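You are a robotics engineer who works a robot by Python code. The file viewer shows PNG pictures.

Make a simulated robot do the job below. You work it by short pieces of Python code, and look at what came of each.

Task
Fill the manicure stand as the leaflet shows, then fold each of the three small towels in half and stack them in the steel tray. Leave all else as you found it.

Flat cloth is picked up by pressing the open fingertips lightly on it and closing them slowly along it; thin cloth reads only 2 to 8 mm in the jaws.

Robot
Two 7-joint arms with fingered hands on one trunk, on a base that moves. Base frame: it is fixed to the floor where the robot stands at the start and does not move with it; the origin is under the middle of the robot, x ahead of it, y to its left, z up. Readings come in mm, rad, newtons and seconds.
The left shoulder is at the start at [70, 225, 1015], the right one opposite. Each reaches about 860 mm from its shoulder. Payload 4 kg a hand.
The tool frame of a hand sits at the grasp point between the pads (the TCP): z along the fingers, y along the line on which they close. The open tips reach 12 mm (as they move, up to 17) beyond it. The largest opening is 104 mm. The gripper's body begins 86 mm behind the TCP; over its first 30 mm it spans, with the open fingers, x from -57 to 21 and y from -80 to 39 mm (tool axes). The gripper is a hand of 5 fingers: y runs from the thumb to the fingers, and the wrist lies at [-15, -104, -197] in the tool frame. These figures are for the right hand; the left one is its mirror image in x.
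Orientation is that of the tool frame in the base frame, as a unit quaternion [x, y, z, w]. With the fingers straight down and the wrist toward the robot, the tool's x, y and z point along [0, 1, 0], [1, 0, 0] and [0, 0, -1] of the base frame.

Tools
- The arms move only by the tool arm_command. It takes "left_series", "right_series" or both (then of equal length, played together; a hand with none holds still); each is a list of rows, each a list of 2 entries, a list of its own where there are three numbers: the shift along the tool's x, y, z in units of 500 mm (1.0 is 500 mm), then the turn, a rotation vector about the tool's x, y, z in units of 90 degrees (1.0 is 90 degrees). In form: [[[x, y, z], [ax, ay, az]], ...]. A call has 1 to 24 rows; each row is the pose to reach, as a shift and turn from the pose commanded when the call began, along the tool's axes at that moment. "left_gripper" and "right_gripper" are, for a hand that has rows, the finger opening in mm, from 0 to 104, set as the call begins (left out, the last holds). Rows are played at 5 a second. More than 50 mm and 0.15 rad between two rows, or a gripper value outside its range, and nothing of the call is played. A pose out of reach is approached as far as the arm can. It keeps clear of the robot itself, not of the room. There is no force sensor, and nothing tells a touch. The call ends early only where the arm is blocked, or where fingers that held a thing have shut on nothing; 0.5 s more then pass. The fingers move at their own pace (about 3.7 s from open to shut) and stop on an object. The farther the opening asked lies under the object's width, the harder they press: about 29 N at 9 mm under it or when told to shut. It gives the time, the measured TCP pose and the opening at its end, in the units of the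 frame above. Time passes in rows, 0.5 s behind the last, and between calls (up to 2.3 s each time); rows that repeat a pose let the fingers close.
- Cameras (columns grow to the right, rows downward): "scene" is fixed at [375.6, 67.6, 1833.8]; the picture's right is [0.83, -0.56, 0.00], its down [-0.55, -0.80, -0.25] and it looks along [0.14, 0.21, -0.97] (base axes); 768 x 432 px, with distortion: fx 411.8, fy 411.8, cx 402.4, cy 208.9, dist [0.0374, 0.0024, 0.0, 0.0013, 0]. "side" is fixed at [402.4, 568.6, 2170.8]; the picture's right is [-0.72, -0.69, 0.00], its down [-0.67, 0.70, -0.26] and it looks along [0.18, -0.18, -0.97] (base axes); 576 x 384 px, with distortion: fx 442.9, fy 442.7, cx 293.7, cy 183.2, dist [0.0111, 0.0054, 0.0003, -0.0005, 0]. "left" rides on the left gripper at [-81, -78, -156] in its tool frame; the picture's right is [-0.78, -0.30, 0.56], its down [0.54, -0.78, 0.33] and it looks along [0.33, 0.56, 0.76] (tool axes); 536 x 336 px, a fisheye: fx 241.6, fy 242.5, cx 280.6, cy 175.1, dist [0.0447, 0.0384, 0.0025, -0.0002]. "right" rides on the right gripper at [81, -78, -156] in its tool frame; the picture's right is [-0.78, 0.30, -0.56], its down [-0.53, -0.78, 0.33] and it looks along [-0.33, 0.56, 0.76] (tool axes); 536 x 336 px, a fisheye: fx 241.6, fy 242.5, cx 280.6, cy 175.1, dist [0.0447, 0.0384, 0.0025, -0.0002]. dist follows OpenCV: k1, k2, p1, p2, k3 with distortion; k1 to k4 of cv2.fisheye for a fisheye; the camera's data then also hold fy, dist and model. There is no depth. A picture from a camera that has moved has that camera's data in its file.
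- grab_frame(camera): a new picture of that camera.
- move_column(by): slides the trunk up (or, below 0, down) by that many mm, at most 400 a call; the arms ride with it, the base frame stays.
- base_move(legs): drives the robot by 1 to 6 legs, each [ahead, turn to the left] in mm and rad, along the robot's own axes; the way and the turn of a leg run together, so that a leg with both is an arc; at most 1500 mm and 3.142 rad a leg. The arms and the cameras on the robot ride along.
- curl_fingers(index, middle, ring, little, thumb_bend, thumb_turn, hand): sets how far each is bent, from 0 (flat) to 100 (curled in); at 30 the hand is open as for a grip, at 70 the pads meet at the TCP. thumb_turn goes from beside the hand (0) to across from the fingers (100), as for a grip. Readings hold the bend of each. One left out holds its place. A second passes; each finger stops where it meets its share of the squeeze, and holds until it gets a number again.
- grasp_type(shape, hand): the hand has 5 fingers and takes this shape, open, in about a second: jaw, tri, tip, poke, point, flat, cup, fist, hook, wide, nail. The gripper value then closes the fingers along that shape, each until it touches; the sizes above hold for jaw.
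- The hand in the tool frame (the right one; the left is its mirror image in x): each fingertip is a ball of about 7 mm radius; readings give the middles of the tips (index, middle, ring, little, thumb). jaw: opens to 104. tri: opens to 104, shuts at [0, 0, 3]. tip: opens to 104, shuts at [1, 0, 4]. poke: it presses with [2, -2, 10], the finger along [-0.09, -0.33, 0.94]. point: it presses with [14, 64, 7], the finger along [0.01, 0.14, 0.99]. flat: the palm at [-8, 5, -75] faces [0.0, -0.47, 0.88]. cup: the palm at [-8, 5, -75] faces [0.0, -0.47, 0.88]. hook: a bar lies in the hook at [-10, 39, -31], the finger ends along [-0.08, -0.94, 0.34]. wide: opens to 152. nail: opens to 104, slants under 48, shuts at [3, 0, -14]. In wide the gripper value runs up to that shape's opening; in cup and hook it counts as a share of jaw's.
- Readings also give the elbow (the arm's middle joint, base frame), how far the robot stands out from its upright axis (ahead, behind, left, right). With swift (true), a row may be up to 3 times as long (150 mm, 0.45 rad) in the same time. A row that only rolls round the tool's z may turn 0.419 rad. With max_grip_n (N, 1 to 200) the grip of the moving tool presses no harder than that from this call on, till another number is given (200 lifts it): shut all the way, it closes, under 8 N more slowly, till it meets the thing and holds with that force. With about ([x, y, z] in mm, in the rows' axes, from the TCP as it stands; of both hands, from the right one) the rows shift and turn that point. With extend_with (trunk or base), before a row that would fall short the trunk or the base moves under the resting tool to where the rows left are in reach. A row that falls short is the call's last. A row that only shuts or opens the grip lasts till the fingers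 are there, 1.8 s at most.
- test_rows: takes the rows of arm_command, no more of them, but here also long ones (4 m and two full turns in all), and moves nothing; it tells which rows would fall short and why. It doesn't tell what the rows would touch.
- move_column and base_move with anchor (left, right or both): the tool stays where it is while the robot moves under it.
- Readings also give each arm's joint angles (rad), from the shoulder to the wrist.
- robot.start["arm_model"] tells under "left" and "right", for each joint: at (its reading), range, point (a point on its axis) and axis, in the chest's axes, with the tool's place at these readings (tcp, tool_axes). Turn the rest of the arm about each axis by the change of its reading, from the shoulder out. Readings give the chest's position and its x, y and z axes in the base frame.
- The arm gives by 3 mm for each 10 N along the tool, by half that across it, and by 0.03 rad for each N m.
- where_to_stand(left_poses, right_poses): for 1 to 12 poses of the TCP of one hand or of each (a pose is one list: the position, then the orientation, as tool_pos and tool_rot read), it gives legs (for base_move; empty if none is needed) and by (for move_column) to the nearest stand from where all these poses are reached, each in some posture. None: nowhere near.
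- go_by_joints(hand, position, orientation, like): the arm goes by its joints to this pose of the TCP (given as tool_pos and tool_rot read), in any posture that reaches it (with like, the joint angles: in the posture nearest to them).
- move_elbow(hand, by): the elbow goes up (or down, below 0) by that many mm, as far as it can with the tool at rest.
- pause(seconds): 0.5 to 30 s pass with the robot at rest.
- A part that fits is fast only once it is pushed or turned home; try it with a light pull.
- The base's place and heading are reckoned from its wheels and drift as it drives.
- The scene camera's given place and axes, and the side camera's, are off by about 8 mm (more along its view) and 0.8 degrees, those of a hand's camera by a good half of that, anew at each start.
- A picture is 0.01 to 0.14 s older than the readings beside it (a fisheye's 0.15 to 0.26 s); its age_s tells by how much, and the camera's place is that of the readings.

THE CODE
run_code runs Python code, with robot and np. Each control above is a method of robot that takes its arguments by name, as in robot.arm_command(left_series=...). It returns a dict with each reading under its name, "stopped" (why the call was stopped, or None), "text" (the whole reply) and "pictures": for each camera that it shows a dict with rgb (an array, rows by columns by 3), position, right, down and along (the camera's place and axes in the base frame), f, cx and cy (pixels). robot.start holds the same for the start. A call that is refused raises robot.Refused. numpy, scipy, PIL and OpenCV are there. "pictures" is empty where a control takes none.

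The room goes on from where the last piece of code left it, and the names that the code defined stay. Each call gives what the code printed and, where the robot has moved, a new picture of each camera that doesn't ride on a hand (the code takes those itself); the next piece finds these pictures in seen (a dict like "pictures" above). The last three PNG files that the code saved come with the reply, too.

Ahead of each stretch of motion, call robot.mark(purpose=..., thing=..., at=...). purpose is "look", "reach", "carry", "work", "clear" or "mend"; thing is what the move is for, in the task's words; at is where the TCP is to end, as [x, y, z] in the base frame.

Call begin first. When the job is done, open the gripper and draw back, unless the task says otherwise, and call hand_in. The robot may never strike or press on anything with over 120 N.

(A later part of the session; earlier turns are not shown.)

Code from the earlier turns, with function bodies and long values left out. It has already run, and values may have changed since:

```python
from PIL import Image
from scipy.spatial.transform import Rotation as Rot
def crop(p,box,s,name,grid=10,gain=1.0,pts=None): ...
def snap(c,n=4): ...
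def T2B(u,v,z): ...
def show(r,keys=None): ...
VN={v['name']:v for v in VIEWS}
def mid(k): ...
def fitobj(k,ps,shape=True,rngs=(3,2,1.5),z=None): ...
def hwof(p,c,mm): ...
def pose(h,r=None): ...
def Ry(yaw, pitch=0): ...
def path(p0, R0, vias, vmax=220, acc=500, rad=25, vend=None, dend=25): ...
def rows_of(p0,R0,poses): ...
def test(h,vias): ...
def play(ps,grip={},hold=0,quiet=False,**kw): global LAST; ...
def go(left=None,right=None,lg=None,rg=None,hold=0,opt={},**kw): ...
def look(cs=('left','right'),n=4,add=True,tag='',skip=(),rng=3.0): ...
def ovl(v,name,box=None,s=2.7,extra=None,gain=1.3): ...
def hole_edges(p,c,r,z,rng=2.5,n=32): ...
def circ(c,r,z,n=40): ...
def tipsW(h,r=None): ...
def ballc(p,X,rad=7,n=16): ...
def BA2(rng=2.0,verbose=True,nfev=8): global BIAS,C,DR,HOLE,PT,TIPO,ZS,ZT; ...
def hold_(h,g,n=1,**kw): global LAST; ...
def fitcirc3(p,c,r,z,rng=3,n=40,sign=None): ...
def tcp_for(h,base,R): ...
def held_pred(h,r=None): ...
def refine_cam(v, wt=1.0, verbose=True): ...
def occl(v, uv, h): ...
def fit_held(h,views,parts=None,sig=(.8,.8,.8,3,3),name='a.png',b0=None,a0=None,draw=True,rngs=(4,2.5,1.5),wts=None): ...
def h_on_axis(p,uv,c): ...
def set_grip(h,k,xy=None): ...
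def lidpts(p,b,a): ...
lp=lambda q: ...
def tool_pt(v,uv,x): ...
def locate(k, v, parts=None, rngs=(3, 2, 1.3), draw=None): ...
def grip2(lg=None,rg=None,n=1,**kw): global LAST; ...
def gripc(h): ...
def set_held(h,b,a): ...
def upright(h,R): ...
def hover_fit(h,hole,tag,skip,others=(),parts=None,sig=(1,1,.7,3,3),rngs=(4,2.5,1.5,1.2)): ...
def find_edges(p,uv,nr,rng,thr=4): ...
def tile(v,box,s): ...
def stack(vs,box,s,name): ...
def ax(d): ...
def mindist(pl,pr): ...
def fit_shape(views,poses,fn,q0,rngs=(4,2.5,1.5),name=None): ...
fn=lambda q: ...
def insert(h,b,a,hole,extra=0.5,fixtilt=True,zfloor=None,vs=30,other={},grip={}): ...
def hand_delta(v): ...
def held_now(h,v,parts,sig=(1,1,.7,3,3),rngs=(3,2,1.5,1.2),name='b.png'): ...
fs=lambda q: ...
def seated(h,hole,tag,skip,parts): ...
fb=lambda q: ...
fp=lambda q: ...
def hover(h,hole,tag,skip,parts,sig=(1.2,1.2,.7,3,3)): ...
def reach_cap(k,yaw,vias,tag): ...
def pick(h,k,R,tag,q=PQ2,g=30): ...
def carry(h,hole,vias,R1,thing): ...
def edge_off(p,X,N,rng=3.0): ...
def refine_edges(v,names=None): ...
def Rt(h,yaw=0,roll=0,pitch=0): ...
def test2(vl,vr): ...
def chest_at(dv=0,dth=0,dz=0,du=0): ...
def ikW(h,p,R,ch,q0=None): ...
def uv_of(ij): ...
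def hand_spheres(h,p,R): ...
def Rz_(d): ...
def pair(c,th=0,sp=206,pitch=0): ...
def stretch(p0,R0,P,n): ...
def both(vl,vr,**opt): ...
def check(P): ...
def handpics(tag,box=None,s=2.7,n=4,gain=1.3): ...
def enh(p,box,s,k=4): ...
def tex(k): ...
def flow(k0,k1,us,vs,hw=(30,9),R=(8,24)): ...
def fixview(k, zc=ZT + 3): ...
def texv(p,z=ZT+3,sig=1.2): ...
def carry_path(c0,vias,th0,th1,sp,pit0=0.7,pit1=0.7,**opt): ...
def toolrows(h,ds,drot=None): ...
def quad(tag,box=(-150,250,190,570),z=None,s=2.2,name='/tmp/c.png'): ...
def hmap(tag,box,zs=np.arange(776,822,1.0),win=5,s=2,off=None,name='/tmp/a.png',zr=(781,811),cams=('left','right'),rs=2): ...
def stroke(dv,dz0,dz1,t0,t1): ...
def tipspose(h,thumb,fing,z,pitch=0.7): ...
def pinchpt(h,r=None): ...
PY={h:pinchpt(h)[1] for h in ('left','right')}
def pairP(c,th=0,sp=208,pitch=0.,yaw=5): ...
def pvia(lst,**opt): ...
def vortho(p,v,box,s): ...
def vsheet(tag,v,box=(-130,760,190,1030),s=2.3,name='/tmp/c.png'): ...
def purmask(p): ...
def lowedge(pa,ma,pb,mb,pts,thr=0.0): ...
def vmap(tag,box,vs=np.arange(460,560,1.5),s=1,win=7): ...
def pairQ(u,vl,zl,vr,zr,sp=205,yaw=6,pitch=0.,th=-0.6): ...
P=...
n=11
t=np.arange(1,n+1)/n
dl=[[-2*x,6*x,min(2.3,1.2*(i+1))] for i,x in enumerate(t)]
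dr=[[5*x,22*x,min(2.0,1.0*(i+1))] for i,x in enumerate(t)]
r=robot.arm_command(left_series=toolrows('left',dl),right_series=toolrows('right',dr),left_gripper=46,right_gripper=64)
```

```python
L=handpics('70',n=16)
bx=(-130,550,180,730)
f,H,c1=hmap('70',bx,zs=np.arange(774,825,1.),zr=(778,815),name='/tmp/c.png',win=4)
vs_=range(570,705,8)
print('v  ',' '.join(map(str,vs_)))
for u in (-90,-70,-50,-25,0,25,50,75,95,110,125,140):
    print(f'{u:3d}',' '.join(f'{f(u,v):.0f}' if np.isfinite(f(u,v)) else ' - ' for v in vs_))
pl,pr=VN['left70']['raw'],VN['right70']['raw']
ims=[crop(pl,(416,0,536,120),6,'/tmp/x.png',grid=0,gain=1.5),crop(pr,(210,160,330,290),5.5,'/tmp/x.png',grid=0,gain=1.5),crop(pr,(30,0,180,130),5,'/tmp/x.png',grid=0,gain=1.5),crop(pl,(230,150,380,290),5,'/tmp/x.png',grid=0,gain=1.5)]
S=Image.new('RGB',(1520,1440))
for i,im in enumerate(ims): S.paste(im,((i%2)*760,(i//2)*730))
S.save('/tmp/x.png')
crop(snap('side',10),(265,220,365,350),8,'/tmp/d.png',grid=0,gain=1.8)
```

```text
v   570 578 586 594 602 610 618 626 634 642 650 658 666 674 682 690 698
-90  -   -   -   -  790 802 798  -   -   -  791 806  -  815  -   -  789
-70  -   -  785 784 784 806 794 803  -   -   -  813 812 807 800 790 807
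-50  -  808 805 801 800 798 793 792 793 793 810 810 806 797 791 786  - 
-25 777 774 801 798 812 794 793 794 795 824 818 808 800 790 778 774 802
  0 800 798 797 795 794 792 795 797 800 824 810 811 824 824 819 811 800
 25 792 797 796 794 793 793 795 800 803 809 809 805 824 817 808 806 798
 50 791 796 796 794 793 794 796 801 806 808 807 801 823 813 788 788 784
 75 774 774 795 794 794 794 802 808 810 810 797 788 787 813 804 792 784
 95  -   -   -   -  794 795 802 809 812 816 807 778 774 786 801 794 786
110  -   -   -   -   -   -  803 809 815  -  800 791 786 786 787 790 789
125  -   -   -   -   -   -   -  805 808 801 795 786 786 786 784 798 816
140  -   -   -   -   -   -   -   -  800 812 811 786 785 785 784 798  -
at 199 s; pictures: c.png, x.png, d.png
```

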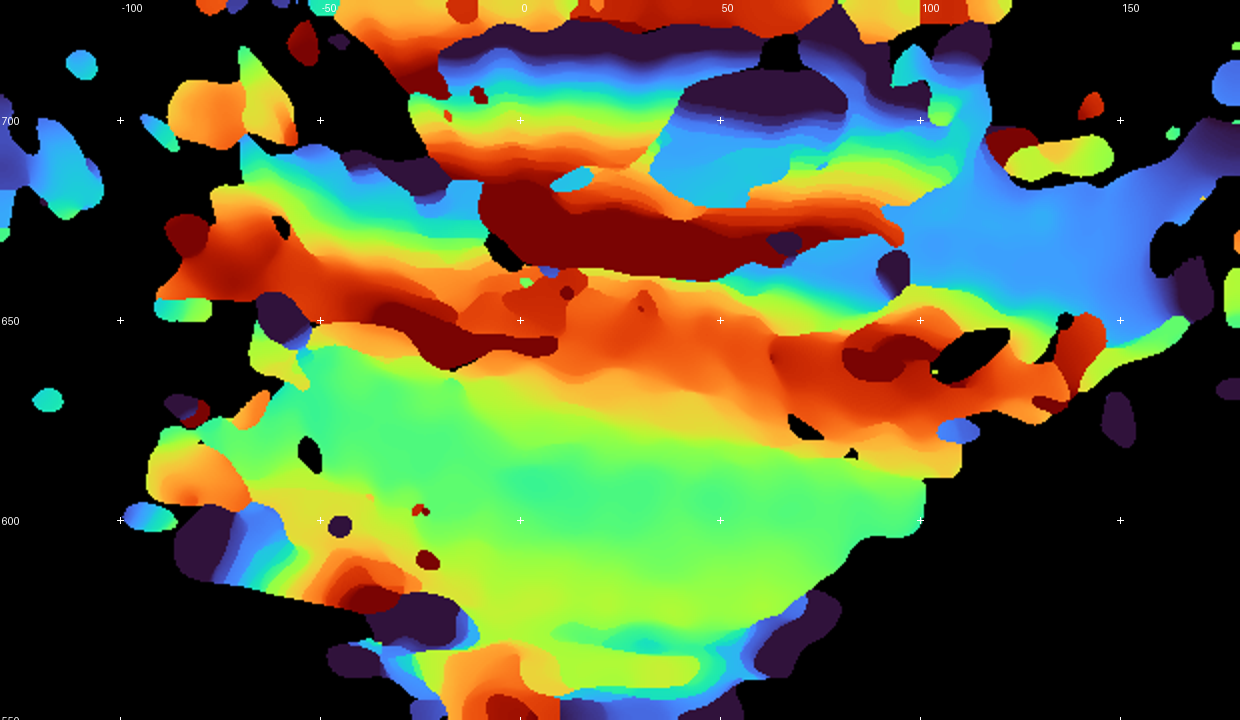

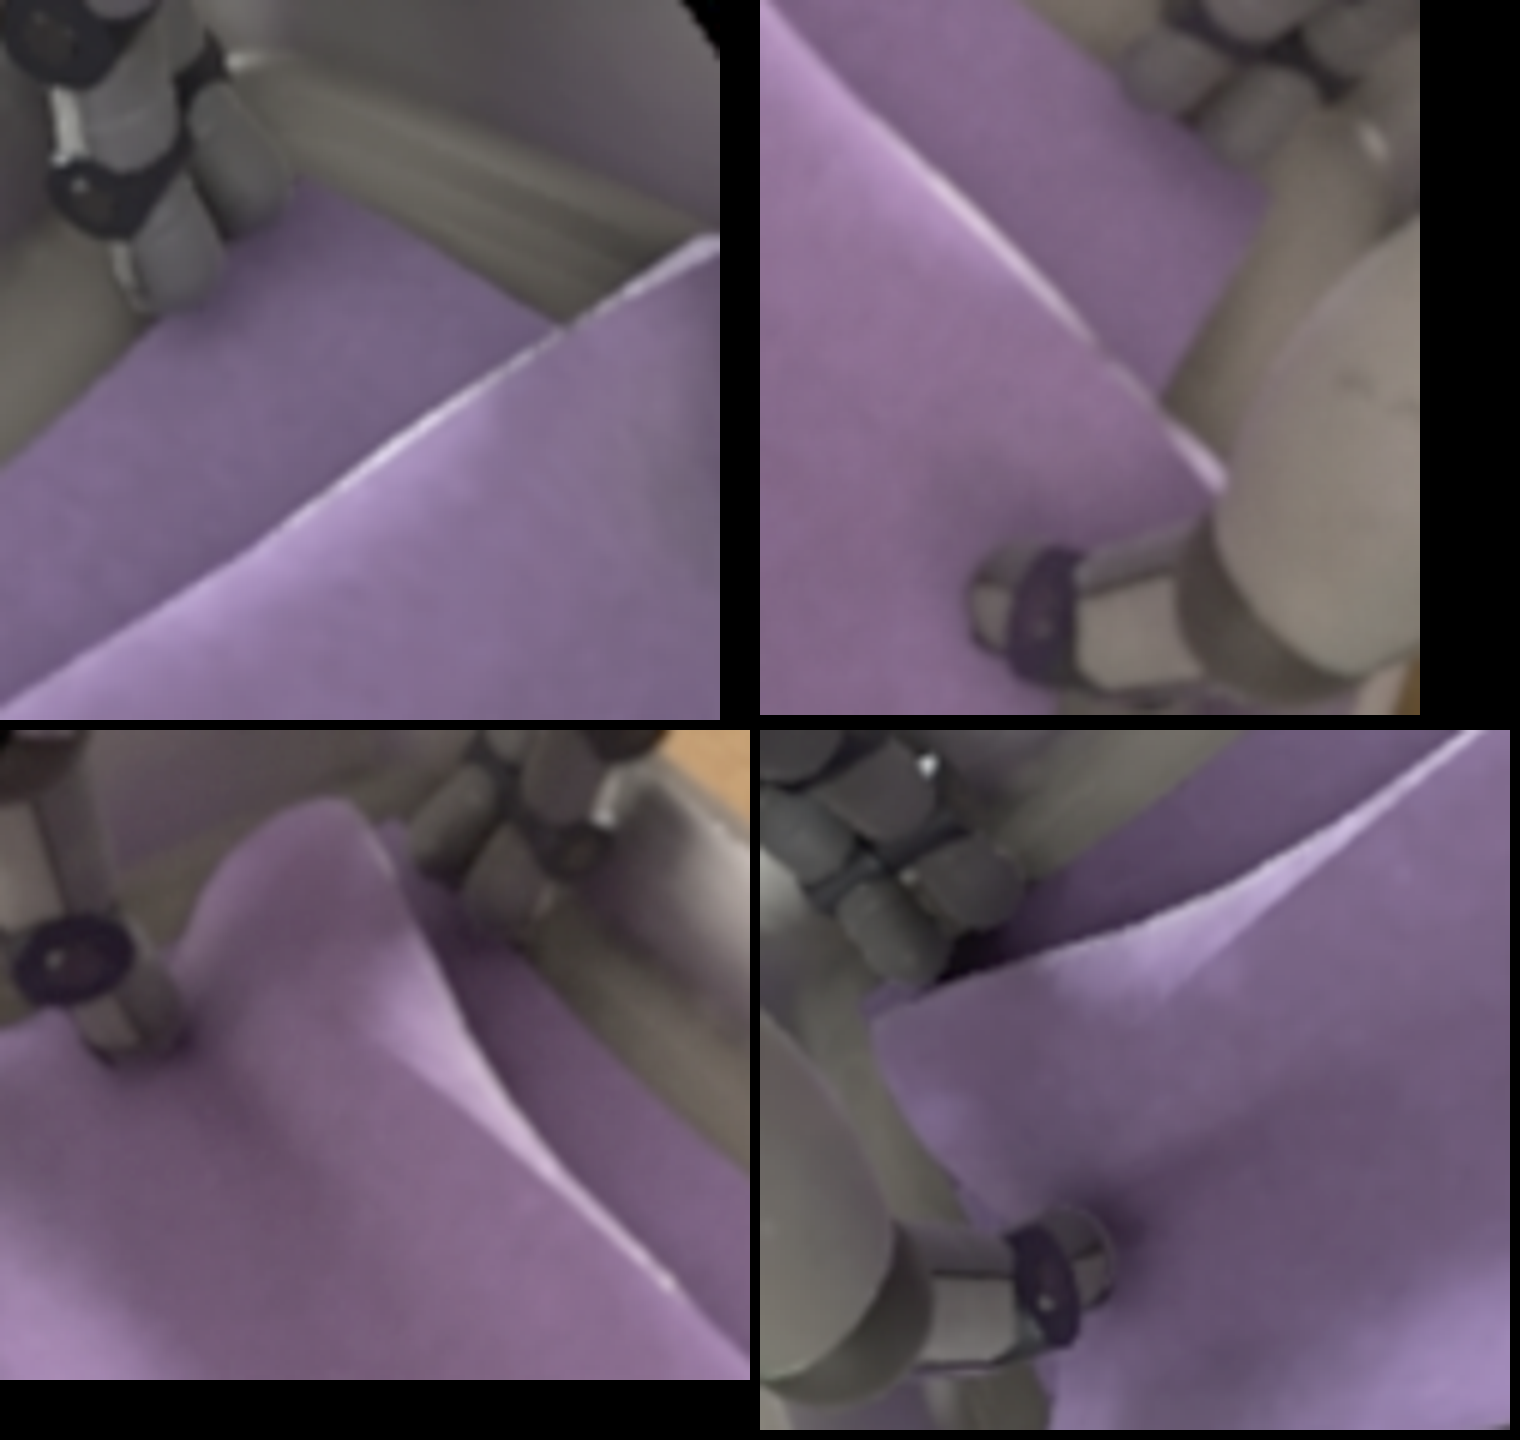

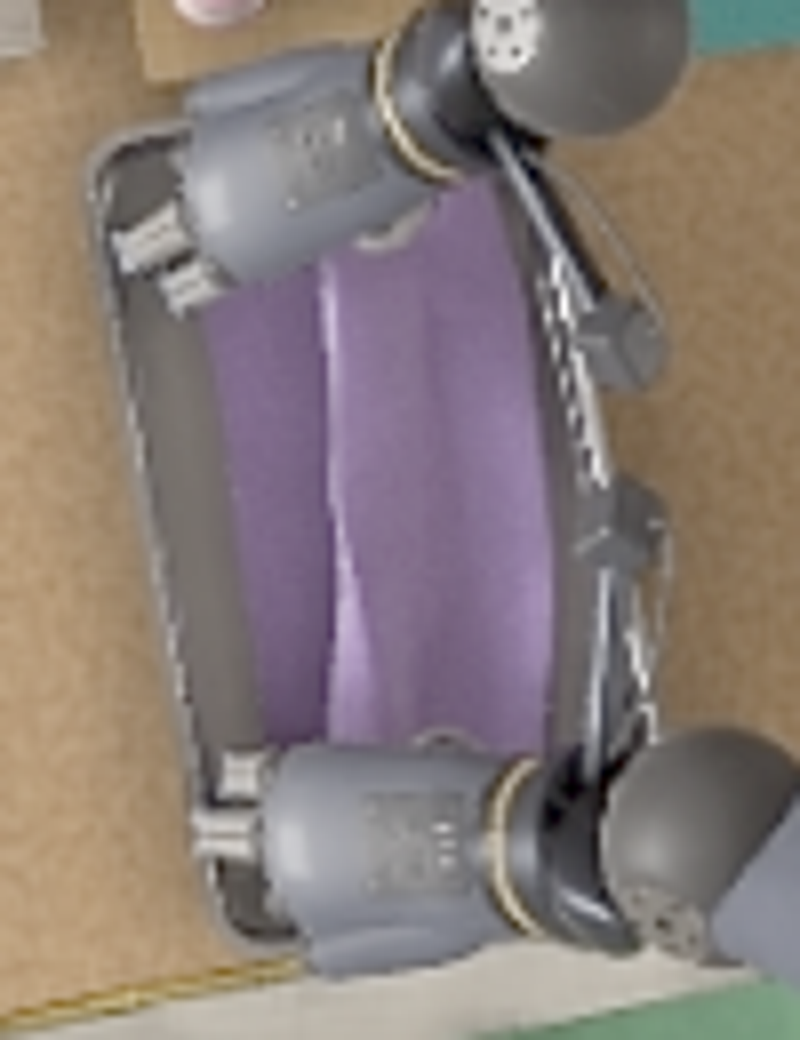

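```python
def wrows(h,ds,rots=None):
    R=pose(h)[1]
    return [[(R.T@np.array(d,float)/500).tolist(),(R.T@np.array([a,0,0],float)/90).tolist()] for d,a in zip(ds,rots if rots is not None else [0]*len(ds))]
n=15; t=np.minimum(1,np.arange(1,n+1)/10)
ds=[[-2*x,-25*x,min(2.6,1.3*(i+1))-0.9*x] for i,x in enumerate(t)]; ro=[min(2.5,1.25*(i+1)) for i in range(n)]
robot.mark(purpose='mend',thing='purple towel',at=T2B(131,625,803))
r=robot.arm_command(right_series=wrows('right',ds,ro),right_gripper=0,max_grip_n=11); LAST=r; show(r)
print(r['right_fingertips'])
L=handpics('71',n=8)
```

```text
t 202.9 stopped None
left [-72.  669.1 802.2] yaw -7.6 z-axis [0.004, 0.017, -1.0] w 46.2 tri q [1.0, 0.895, -1.693, 1.3, 0.707, -0.372, 0.892]
right [131.8 625.1 803.9] yaw 6.6 z-axis [-0.007, 0.051, -0.999] w 0.0 tri q [0.873, -0.117, -1.6, 1.021, 0.206, -1.075, 1.429]
chest [ 270.9   86.  1304.9] [0.004, -0.0012, 1.0] [262.1, -85.1, 0.964] [-799.0, 141.0]
[[9.5, 0.7, 3.7], [-6.8, 0.9, 4.8], [-24.7, -7.7, -62.8], [-35.8, -6.5, -67.3], [-1.9, -17.7, 2.7]]
at 203 s; pictures: scene, side, a.png, b.png
```

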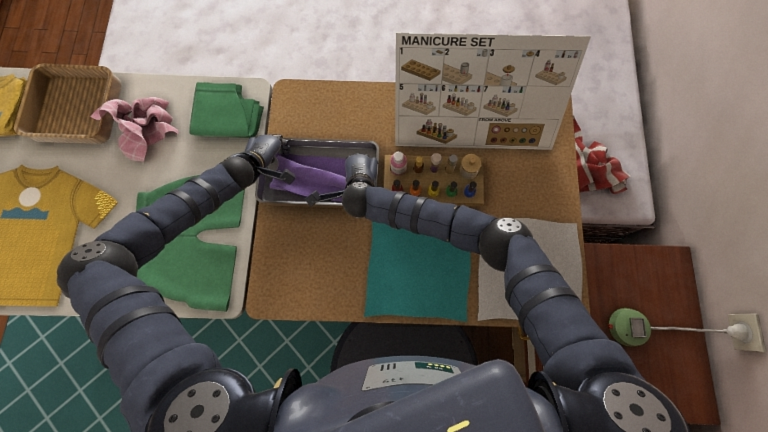

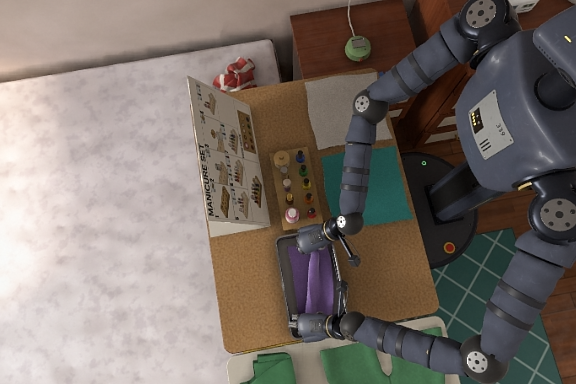

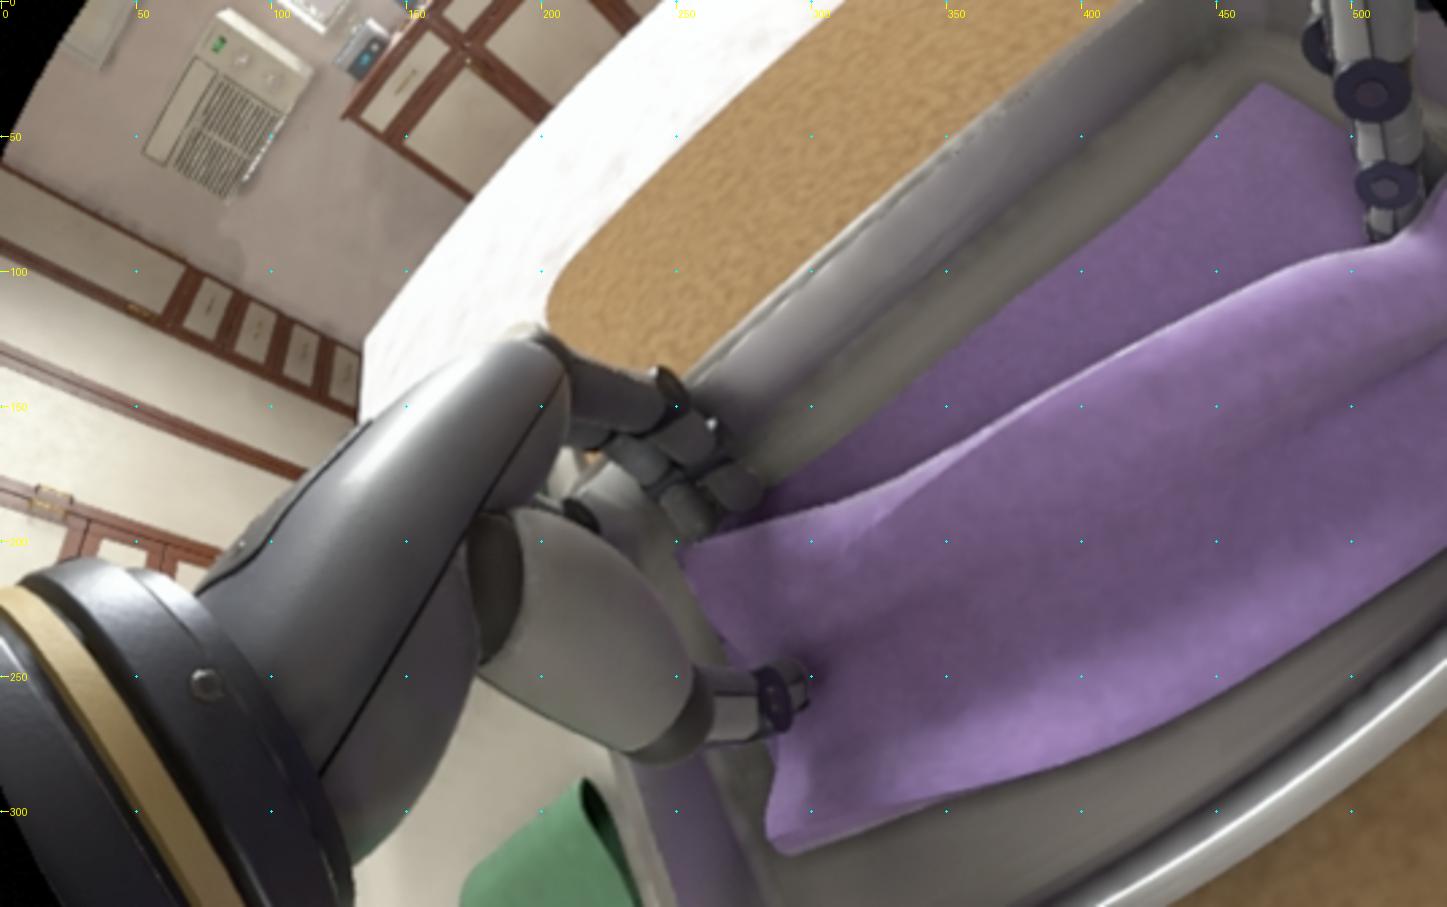

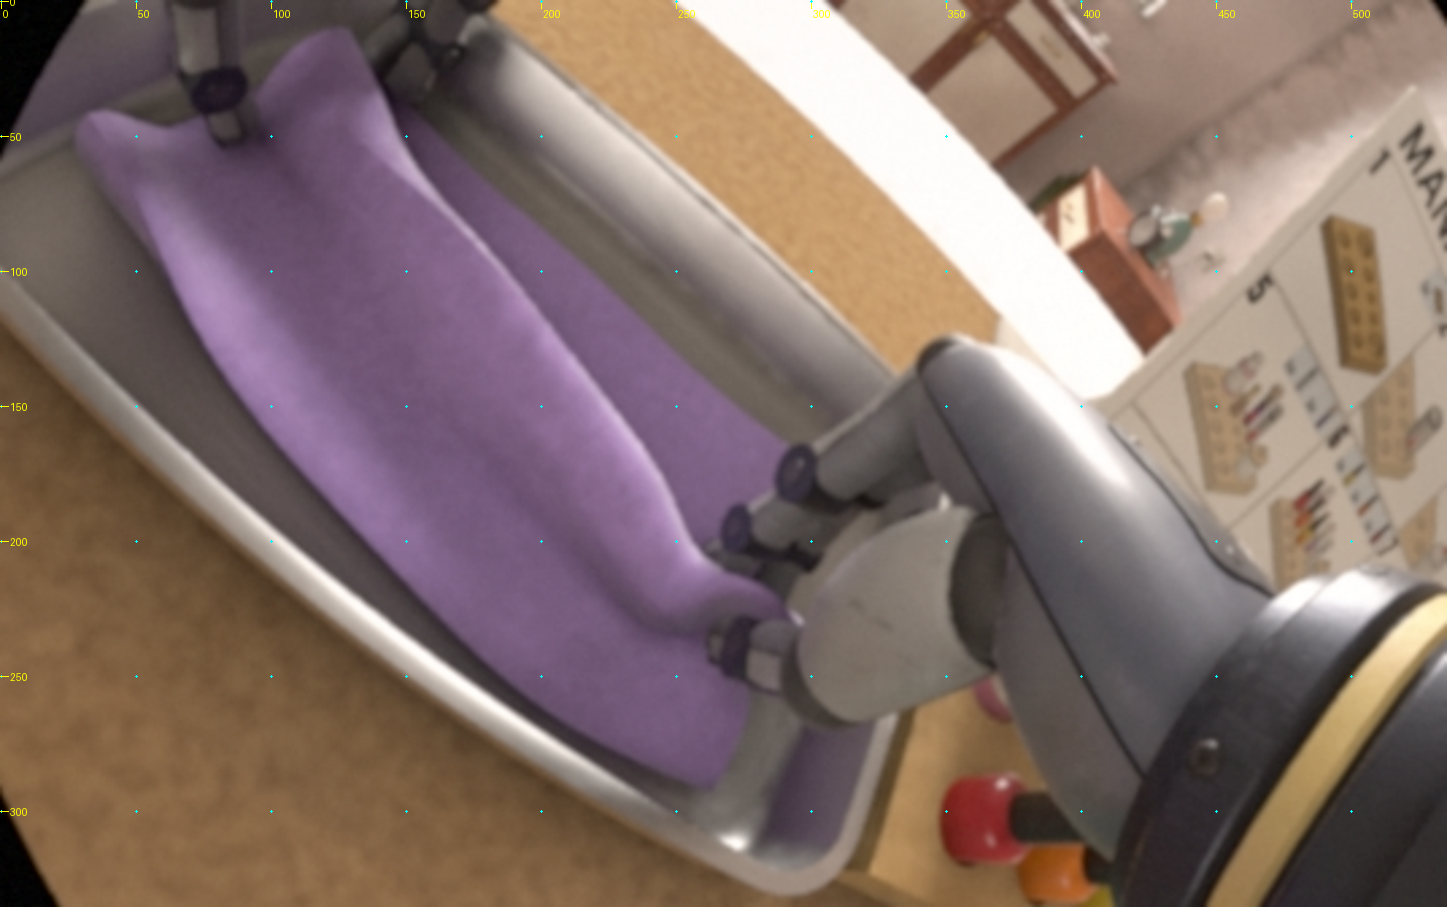

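```python
p0,R0=pose('right'); PY['right']=pinchpt('right')[1]; print(PY,pinchpt('right')[0])
R1=Rot.from_rotvec([np.radians(15),0,0]).as_matrix()@Rt('right',6.5,0)
def at_pinch(h,c,R): return np.array(c,float)-R@[0,PY[h],3],R
g=at_pinch('right',(131,652,832),R1)
Pr=path(p0,R0,[(p0+[0,2,28],R0,18),g],vmax=70,acc=200)
print(mindist([pose('left')],Pr)); print(robot.test_rows(right_series=rows_of(p0,R0,Pr))['text'][:200])
robot.mark(purpose='mend',thing='purple towel',at=T2B(*g[0]))
r=play({'right':Pr})
L=handpics('72',n=8); crop(snap('side',10),(265,220,365,350),8,'/tmp/d.png',grid=0,gain=1.8)
```

```text
{'left': np.float64(-14.299999999999999), 'right': np.float64(-8.45)} [132.7 616.9 800.5]
[38 39 40 39 38 36 35 34 33]
every row is in reach
right fingertips at the last pose, as now bent (base frame): [[482.0, 469.0, 831.0], [497.0, 461.0, 831.0], [498.0, 431.0, 895.0], [507.0, 425.0, 900.0], [484.0, 448.0, 828.0]]
rows 9 t 205.1 stopped None chest [ 270.7   86.3 1304.9]
right [130.4 660.  835.5] err [ 0.3  0.7 -1.6] rot err deg [0.17, -0.09, 0.02] w 0.0 tips [[7.4, 0.9, 4.2], [-6.8, 0.9, 4.8], [-1.9, -17.7, 2.7]] q [0.89, -0.12, -1.63, 1.04, -0.01, -1.1, 1.54]
["right joints allow a turn about the tool's z of: [0.349, -1.047]"]
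at 205 s; pictures: scene, side, a.png, b.png, d.png
```

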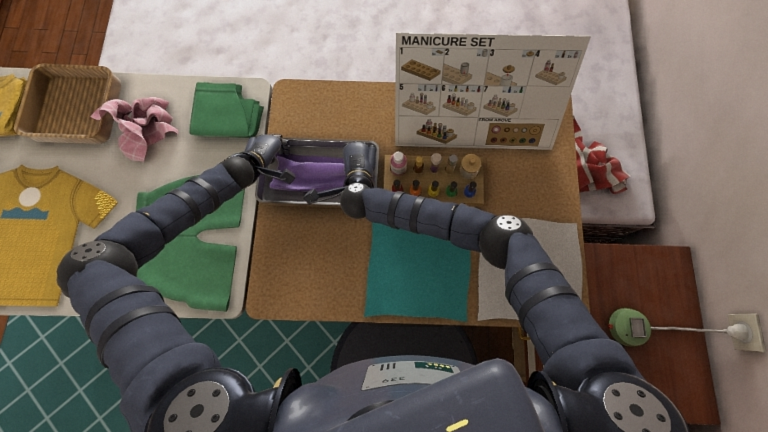

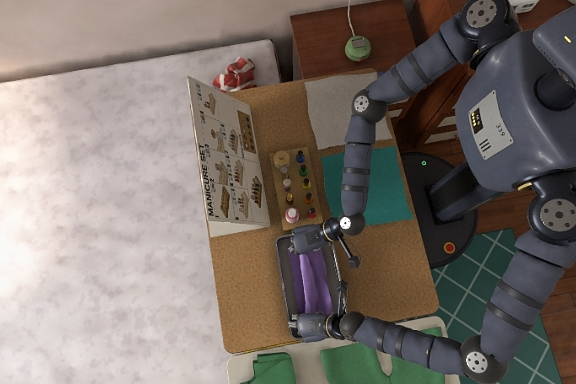

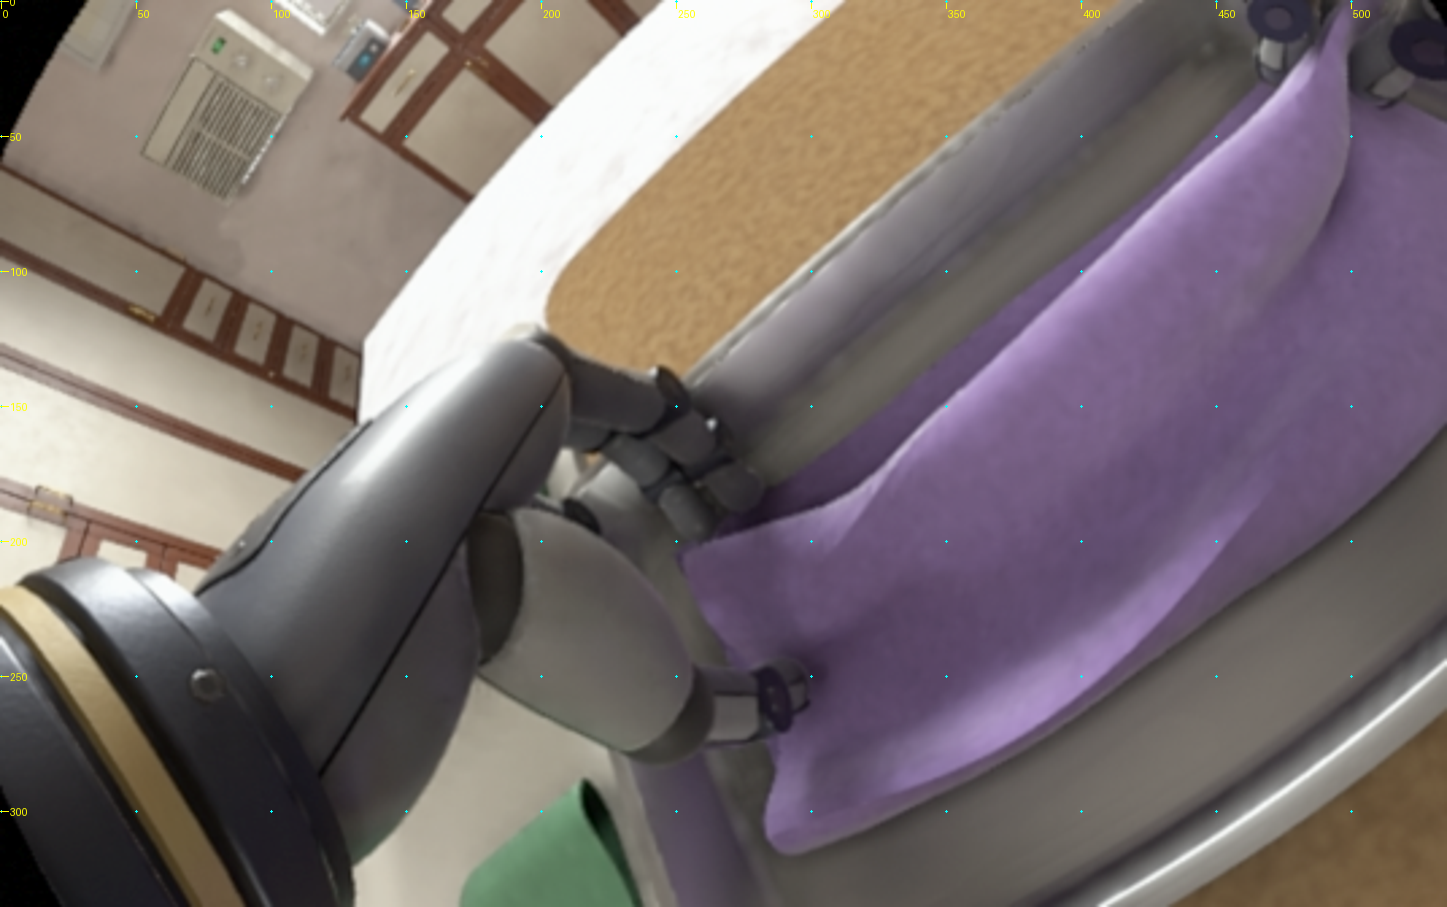

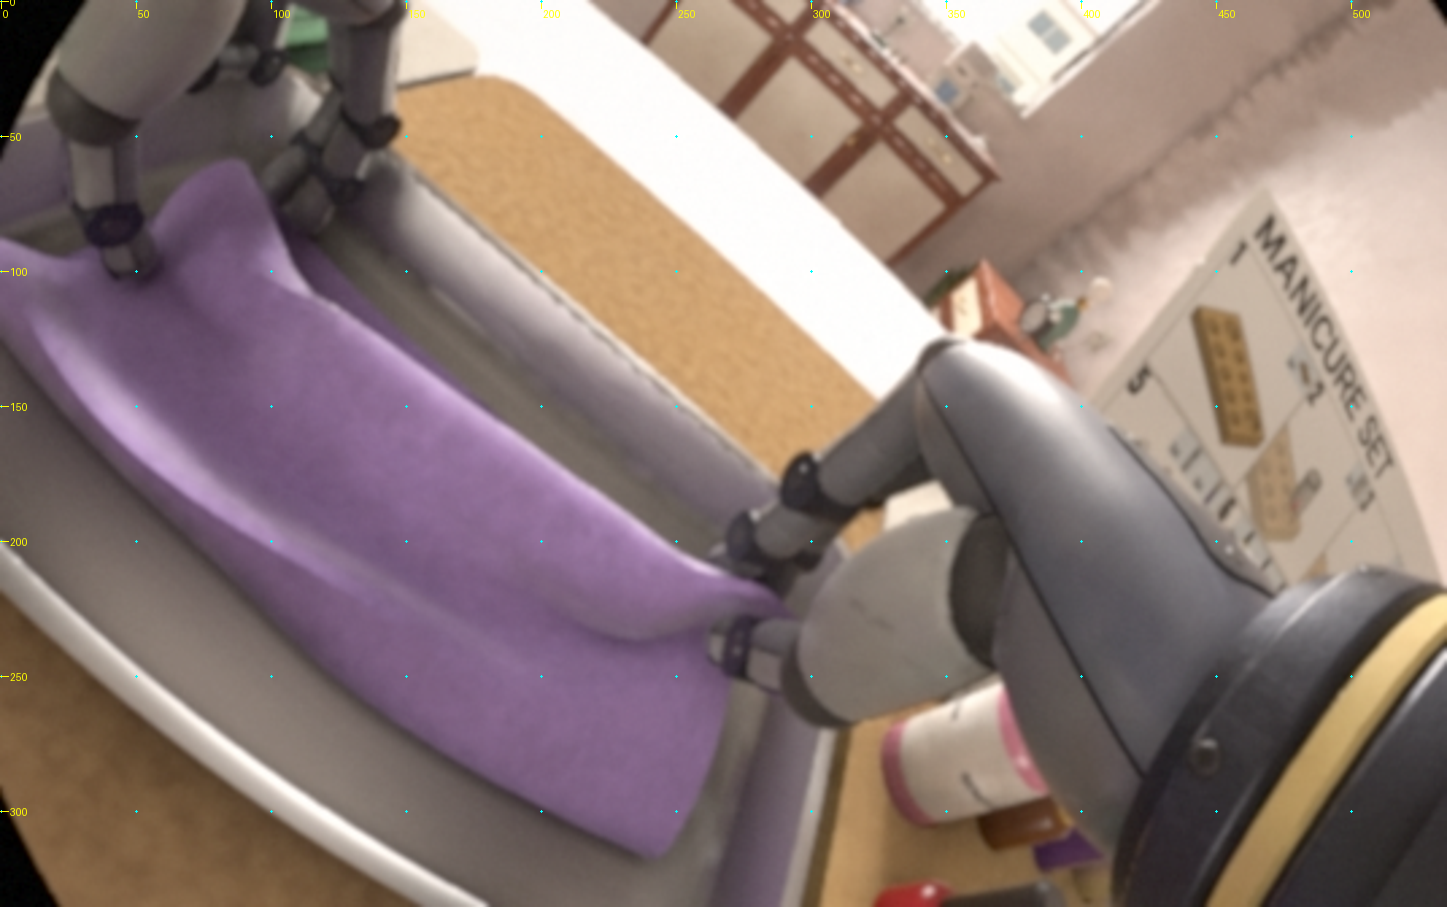

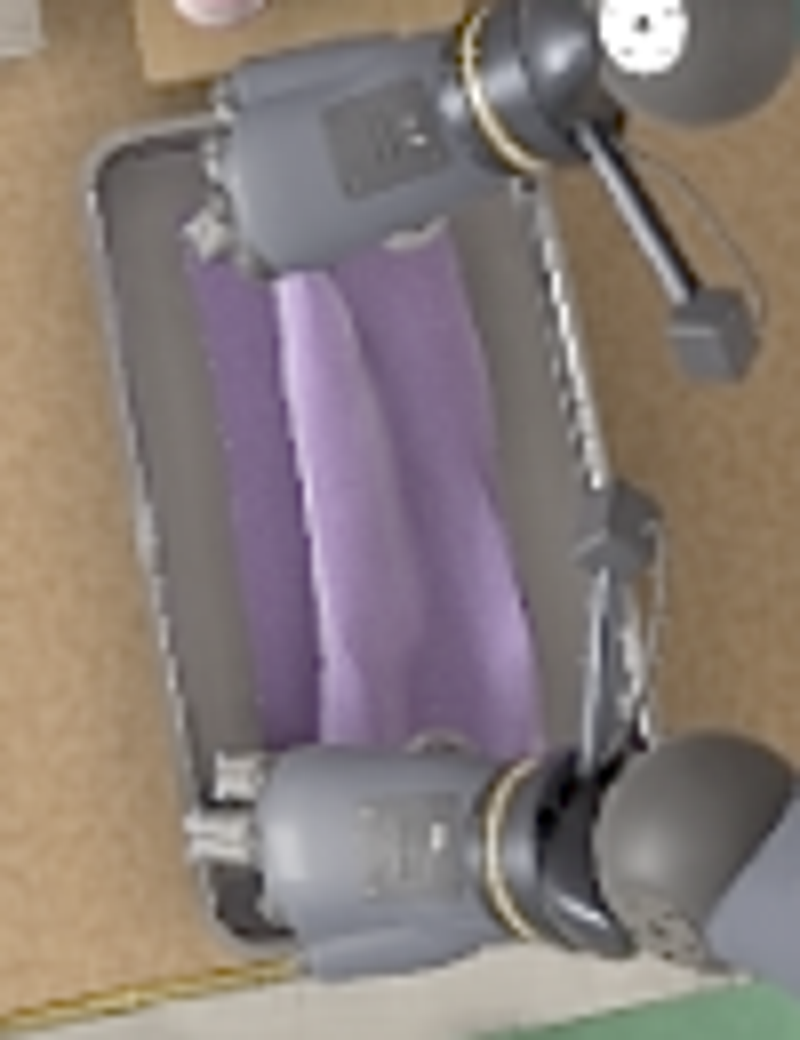

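```python
p0,R0=pose('right')
Rp=lambda d:Rot.from_rotvec([np.radians(d),0,0]).as_matrix()@Rt('right',6.5,0)
g1=at_pinch('right',(131,596,846),Rp(27)); g=at_pinch('right',(131,628,829),Rp(38))
Pr=path(p0,R0,[(*g1,15),g],vmax=110,acc=250)
print(mindist([pose('left')],Pr)); print(robot.test_rows(right_series=rows_of(p0,R0,Pr))['text'][:200])
A_,ra=hand_spheres('right',*g); print(A_.round(0).tolist())
robot.mark(purpose='mend',thing='purple towel',at=T2B(*g[0]))
r=play({'right':Pr})
L=handpics('73',n=8)
```

```text
[ 37  48  64  80  93  94  95  97  99 100]
every row is in reach
right fingertips at the last pose, as now bent (base frame): [[468.0, 447.0, 833.0], [481.0, 440.0, 833.0], [469.0, 392.0, 886.0], [478.0, 383.0, 891.0], [470.0, 429.0, 824.0]]
[[55.0, 458.0, 908.0], [80.0, 458.0, 911.0], [105.0, 457.0, 913.0], [157.0, 431.0, 929.0], [152.0, 501.0, 911.0], [150.0, 561.0, 907.0], [145.0, 610.0, 910.0], [133.0, 574.0, 867.0], [127.0, 633.0, 877.0], [130.0, 633.0, 837.0]]
rows 10 t 207.5 stopped None chest [ 270.3   86.5 1304.7]
right [129.7 632.6 837.1] err [-0.3 -0.1  0.6] rot err deg [0.14, -0.01, 0.07] w 0.0 tips [[7.4, 0.9, 4.2], [-6.7, 2.7, 4.6], [-0.5, -15.4, 2.7]] q [0.65, -0.11, -1.6, 1.05, -0.71, -1.22, 1.76]
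["right joints allow a turn about the tool's z of: [0.175, -1.745]"]
at 207 s; pictures: scene, side, a.png, b.png
```

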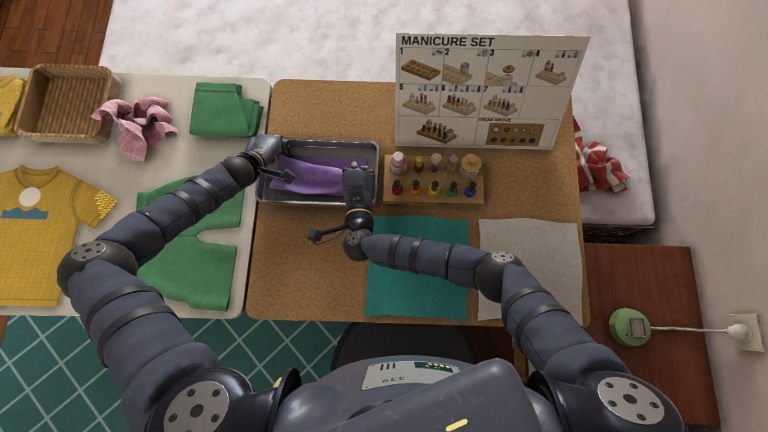

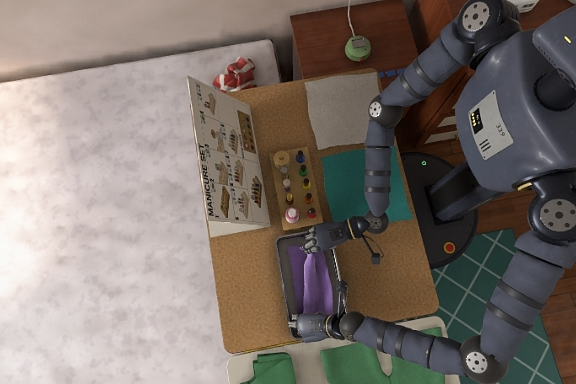

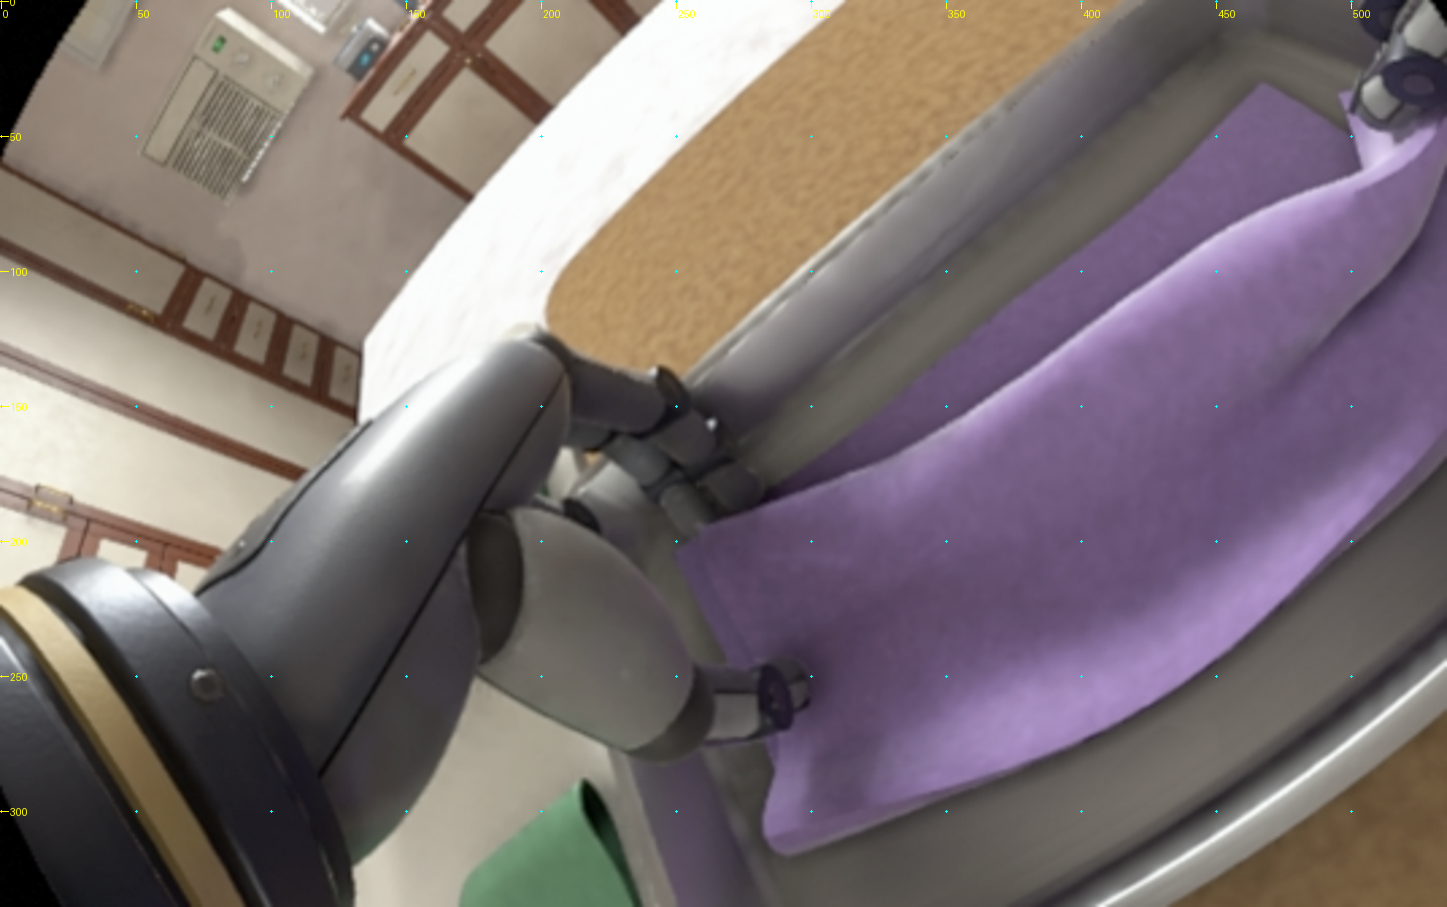

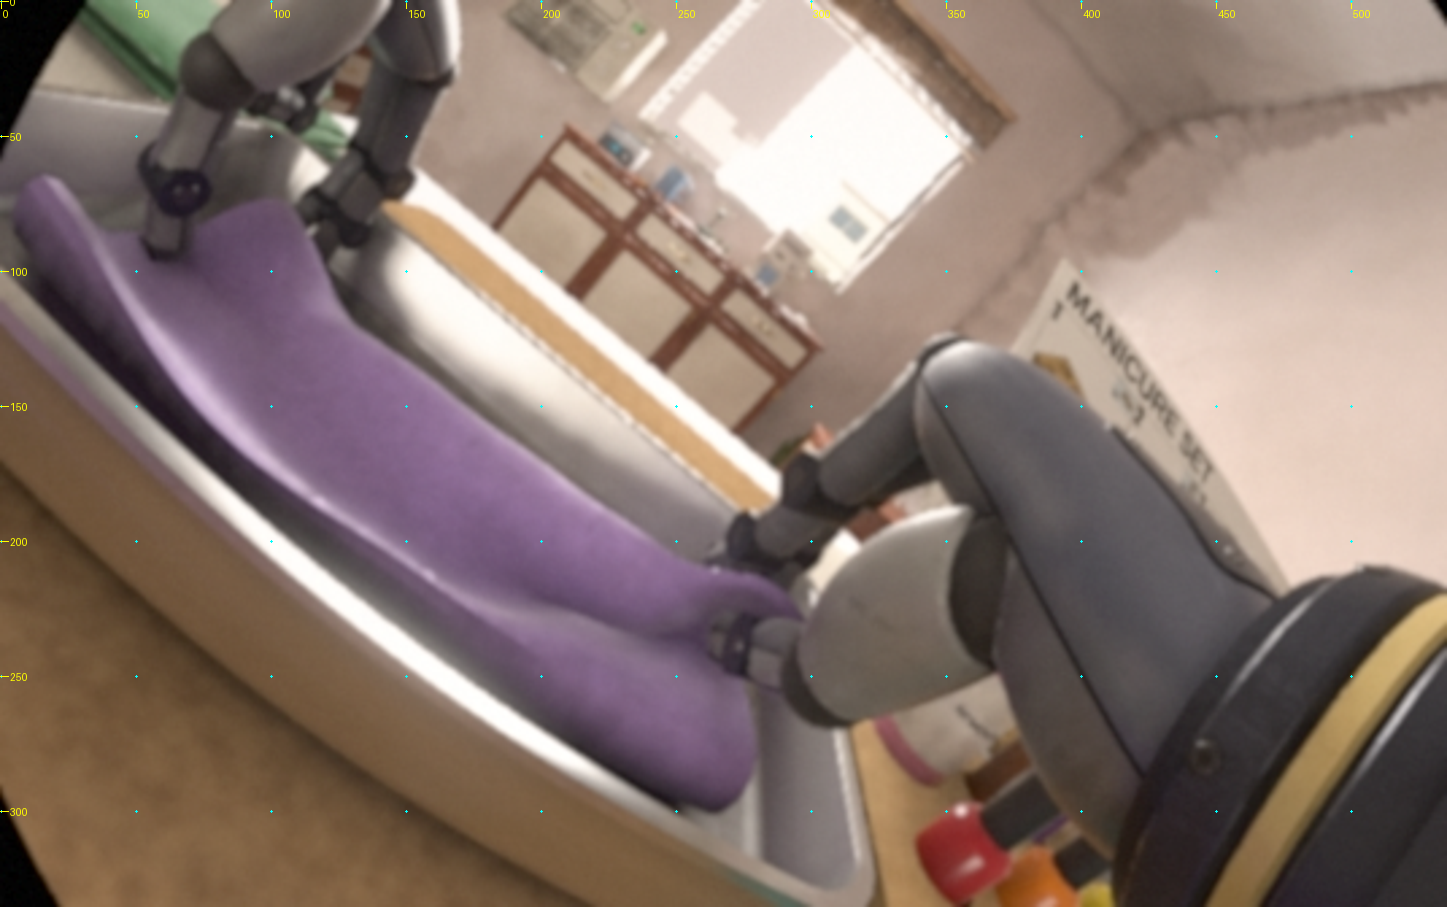

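```python
robot.mark(purpose='mend',thing='purple towel',at=T2B(130,645,840))
ds=[[0,x,z] for x,z in ((0,0),(0,0),(1,0),(3,0),(6,1),(9,2),(12,3))]
r=robot.arm_command(right_series=wrows('right',ds),right_gripper=36); LAST=r; show(r)
L=handpics('74',n=8); quad('74',box=(-150,530,210,780),z=796,s=2.1,name='/tmp/c.png')
```

```text
t 210.2 stopped None
left [-71.9 669.9 802.1] yaw -7.6 z-axis [0.006, 0.016, -1.0] w 46.5 tri q [1.0, 0.895, -1.691, 1.302, 0.703, -0.374, 0.895]
right [129.2 645.4 839.4] yaw 8.4 z-axis [0.001, 0.618, -0.786] w 36.9 tri q [0.667, -0.126, -1.59, 1.018, -0.7, -1.185, 1.763]
chest [ 270.3   86.5 1304.7] [0.0035, -0.0007, 1.0] [262.2, -85.2, 0.962] [-799.0, 141.0]
at 210 s; pictures: scene, side, a.png, b.png, c.png
```

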